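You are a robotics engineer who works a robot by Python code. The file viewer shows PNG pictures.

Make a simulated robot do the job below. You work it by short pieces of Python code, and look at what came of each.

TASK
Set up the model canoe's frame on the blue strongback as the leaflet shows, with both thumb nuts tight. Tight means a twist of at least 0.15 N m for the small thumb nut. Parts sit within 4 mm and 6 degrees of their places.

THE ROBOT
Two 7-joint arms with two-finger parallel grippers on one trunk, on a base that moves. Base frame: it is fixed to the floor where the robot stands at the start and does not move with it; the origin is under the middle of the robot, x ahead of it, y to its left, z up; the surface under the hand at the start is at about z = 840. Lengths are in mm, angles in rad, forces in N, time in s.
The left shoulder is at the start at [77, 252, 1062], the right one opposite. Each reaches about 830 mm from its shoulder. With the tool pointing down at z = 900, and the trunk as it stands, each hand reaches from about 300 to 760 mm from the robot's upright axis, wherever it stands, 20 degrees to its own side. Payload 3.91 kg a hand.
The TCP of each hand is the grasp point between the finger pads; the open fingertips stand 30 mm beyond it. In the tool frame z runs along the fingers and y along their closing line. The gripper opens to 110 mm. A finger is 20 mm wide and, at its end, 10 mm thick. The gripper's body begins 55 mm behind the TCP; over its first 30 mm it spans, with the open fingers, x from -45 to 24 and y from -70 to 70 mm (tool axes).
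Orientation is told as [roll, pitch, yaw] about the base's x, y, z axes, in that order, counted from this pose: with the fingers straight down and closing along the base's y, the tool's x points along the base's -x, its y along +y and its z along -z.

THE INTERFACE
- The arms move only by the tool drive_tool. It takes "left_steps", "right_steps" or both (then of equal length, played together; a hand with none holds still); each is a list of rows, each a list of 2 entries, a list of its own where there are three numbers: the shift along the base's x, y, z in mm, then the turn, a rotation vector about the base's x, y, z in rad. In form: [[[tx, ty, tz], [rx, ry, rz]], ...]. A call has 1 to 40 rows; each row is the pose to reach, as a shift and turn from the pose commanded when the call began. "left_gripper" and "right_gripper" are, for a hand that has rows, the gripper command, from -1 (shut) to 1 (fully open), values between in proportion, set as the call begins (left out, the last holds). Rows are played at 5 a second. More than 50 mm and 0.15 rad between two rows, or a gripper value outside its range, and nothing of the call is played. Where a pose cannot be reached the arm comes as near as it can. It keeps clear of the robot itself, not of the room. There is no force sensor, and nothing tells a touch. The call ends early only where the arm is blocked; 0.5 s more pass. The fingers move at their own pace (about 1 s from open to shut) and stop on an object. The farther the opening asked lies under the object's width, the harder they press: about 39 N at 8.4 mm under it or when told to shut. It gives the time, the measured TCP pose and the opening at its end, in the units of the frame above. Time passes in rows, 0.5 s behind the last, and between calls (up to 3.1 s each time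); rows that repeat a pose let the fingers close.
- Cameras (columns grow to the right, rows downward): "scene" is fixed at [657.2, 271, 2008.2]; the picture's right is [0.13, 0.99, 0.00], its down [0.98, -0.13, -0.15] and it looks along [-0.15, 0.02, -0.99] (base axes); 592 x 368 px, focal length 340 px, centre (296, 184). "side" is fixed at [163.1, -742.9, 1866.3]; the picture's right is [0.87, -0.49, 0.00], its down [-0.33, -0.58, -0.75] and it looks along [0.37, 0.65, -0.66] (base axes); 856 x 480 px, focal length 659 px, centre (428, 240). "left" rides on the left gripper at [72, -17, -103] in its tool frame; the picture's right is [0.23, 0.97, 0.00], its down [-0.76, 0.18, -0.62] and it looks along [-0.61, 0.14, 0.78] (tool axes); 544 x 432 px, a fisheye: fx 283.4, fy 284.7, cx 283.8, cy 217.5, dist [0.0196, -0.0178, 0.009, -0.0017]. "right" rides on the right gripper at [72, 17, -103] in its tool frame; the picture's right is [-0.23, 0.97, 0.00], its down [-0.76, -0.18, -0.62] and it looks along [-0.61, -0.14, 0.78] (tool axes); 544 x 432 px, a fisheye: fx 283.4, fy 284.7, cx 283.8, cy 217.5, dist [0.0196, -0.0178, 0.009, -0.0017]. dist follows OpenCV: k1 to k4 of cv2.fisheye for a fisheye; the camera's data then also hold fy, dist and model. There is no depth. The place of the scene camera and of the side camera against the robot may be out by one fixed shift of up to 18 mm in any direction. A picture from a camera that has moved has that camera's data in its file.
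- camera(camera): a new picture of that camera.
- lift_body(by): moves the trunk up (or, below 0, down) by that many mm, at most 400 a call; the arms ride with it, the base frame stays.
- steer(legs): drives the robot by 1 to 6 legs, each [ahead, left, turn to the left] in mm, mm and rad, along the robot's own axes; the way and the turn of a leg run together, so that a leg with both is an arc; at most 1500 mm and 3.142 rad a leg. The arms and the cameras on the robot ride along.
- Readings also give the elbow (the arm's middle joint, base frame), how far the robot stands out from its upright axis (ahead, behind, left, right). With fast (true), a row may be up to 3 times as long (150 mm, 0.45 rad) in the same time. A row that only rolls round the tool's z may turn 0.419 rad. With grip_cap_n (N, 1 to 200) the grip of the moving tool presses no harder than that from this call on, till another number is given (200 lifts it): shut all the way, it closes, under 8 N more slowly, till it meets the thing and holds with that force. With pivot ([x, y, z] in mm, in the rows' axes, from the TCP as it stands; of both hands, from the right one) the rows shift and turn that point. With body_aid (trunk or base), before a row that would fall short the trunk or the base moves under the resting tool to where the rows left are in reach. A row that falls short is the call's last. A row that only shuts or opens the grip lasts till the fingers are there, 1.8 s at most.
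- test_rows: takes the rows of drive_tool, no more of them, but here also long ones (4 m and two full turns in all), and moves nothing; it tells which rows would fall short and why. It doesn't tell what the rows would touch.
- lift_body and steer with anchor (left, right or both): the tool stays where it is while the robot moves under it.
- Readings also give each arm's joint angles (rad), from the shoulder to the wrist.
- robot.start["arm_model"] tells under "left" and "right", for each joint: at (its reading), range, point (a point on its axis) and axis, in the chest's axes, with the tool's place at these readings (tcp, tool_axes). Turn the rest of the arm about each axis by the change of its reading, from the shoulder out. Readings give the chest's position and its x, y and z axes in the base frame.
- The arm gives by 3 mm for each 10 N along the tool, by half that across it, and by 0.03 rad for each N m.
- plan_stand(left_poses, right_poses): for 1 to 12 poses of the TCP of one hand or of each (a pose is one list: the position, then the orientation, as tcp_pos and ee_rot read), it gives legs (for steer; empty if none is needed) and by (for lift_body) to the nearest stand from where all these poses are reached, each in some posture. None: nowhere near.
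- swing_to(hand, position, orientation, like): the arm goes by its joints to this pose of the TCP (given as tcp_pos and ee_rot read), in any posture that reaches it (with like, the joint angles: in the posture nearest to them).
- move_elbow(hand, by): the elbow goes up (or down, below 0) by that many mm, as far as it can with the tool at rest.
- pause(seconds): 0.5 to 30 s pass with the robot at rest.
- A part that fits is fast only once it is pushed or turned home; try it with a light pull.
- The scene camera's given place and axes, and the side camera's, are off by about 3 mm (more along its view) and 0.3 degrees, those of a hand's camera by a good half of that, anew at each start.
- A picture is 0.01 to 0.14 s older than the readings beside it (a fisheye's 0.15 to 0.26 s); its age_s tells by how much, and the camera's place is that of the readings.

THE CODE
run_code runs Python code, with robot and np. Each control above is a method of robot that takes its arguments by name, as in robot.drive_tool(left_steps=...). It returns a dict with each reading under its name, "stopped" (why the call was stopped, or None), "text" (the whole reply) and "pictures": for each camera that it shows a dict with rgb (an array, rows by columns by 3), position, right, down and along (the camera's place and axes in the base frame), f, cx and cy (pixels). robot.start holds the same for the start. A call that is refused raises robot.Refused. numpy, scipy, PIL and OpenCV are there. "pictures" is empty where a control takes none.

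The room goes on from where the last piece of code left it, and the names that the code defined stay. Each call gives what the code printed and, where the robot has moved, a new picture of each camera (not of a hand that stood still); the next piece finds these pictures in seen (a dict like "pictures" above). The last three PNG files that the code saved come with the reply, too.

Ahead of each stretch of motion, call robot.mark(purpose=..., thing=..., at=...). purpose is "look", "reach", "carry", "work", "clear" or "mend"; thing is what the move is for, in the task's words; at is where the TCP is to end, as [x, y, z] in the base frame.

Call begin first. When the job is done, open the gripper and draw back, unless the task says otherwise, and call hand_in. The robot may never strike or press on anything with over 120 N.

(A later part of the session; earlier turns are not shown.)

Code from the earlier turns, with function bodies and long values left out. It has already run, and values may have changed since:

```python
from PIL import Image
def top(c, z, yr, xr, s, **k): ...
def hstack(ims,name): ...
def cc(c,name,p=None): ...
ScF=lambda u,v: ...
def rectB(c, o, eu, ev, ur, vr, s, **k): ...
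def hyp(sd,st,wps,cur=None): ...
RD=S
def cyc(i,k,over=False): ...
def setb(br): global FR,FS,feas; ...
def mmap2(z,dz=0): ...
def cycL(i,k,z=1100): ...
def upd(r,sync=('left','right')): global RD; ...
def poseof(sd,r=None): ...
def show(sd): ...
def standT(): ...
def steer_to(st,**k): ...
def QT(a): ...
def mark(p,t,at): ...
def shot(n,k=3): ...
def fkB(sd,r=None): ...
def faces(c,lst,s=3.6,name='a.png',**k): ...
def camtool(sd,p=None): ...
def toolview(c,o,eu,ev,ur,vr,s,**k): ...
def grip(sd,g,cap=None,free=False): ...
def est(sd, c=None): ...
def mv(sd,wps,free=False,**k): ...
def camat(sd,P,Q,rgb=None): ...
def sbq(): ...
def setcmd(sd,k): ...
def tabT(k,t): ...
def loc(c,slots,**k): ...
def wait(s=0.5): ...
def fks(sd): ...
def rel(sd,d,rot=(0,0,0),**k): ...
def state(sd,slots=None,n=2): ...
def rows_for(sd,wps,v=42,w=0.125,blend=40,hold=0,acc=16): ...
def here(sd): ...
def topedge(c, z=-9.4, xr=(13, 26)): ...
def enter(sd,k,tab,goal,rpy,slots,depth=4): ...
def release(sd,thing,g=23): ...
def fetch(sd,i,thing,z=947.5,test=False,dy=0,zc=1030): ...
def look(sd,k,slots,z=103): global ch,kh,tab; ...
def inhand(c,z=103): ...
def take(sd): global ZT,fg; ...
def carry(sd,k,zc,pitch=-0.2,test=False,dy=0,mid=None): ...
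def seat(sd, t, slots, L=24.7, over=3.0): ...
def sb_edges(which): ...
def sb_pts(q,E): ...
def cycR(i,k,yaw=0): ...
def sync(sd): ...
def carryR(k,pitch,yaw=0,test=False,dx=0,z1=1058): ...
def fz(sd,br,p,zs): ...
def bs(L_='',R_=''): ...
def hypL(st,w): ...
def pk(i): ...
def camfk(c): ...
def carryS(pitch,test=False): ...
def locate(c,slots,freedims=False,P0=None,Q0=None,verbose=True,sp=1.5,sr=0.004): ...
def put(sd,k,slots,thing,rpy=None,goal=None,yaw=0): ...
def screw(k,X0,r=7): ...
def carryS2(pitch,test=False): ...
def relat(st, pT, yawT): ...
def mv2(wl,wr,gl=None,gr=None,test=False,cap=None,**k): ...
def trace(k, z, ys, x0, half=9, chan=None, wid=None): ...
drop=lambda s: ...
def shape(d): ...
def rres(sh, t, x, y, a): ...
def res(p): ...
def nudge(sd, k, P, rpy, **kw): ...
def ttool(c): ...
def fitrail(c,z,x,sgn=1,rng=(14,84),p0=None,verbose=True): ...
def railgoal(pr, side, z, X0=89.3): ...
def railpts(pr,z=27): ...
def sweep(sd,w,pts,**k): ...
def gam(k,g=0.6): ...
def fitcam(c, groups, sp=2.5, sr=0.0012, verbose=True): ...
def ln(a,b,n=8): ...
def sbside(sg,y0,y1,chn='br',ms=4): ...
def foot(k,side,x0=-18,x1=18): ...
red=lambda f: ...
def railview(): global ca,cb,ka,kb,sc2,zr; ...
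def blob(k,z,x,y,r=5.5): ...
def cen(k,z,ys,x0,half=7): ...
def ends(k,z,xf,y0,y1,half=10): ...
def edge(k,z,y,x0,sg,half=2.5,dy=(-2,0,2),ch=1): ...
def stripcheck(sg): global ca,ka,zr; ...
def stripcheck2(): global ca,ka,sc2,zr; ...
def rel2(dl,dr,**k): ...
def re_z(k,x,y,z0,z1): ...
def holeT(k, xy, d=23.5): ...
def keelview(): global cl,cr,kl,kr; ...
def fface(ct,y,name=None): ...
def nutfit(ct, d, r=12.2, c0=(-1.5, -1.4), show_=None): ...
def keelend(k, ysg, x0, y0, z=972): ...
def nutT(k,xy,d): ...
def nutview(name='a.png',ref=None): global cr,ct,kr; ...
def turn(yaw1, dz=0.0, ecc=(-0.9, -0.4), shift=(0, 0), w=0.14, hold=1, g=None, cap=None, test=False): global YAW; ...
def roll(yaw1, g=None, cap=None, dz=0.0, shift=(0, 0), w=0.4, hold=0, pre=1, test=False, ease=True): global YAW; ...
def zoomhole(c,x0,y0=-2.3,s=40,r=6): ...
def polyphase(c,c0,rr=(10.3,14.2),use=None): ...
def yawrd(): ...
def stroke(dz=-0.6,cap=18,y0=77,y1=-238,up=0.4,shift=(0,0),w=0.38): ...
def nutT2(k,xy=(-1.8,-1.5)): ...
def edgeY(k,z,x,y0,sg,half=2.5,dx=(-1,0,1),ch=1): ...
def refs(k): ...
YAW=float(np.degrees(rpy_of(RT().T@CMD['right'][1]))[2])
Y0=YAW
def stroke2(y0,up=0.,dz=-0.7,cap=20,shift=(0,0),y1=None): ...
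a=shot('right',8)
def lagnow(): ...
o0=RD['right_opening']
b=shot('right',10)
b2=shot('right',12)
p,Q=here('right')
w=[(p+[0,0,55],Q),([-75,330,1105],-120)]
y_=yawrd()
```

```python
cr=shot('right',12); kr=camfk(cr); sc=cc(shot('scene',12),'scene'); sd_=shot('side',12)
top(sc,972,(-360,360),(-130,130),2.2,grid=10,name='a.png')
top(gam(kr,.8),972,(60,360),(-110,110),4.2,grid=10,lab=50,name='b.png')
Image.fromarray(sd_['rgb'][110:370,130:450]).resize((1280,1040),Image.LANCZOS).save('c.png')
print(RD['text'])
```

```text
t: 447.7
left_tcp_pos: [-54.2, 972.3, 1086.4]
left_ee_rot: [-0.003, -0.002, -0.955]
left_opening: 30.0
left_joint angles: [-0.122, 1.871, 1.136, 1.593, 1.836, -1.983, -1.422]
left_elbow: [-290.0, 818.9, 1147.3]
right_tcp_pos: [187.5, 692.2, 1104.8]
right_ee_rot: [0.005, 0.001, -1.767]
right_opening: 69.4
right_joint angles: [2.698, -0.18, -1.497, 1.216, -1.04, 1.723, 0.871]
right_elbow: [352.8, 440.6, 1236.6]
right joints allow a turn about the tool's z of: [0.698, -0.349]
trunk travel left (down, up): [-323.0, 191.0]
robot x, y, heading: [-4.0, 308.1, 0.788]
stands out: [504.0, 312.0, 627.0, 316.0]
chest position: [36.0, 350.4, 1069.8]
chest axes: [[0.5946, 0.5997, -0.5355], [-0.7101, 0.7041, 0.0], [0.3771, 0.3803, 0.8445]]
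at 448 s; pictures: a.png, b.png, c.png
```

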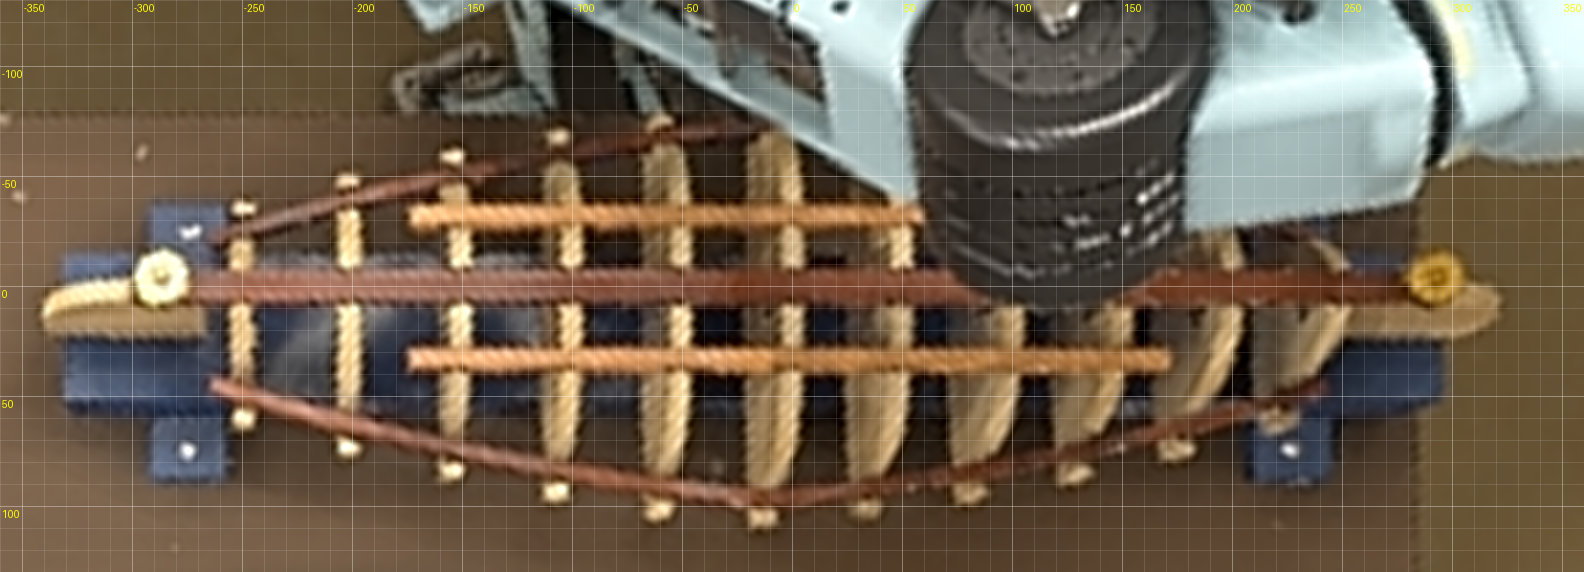

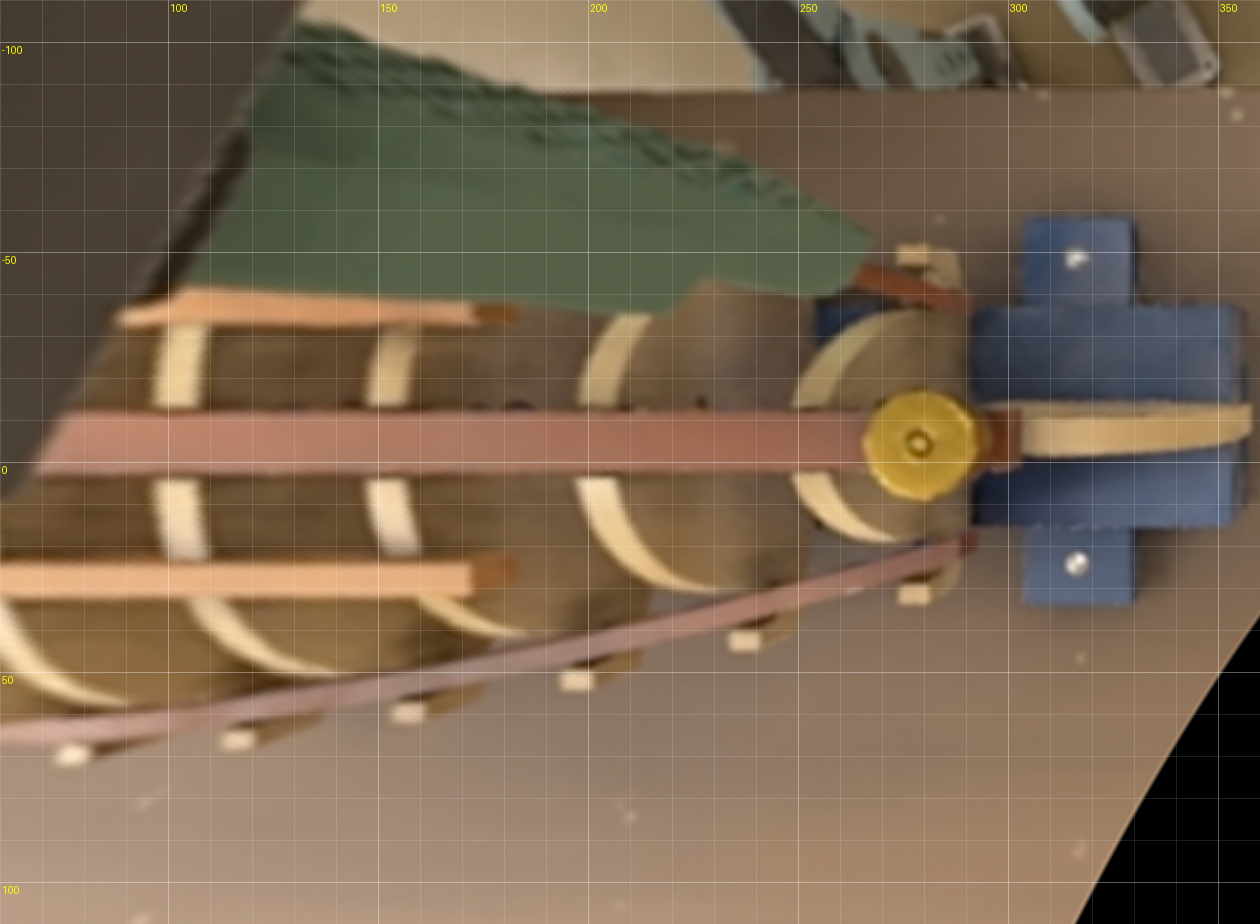

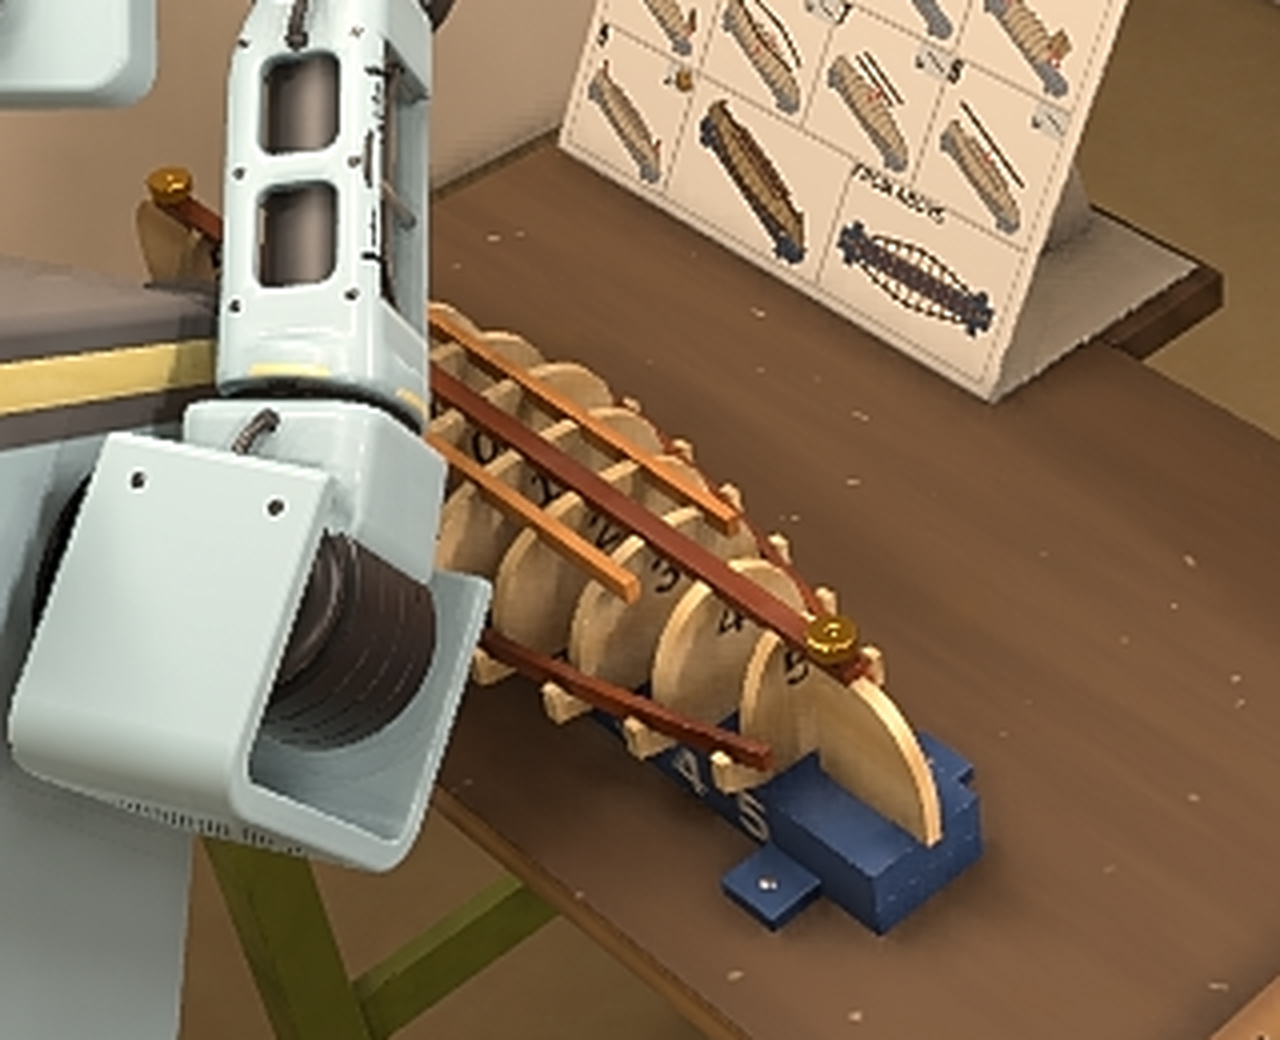

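Request:
hand_in()

```text
Handed in.
```

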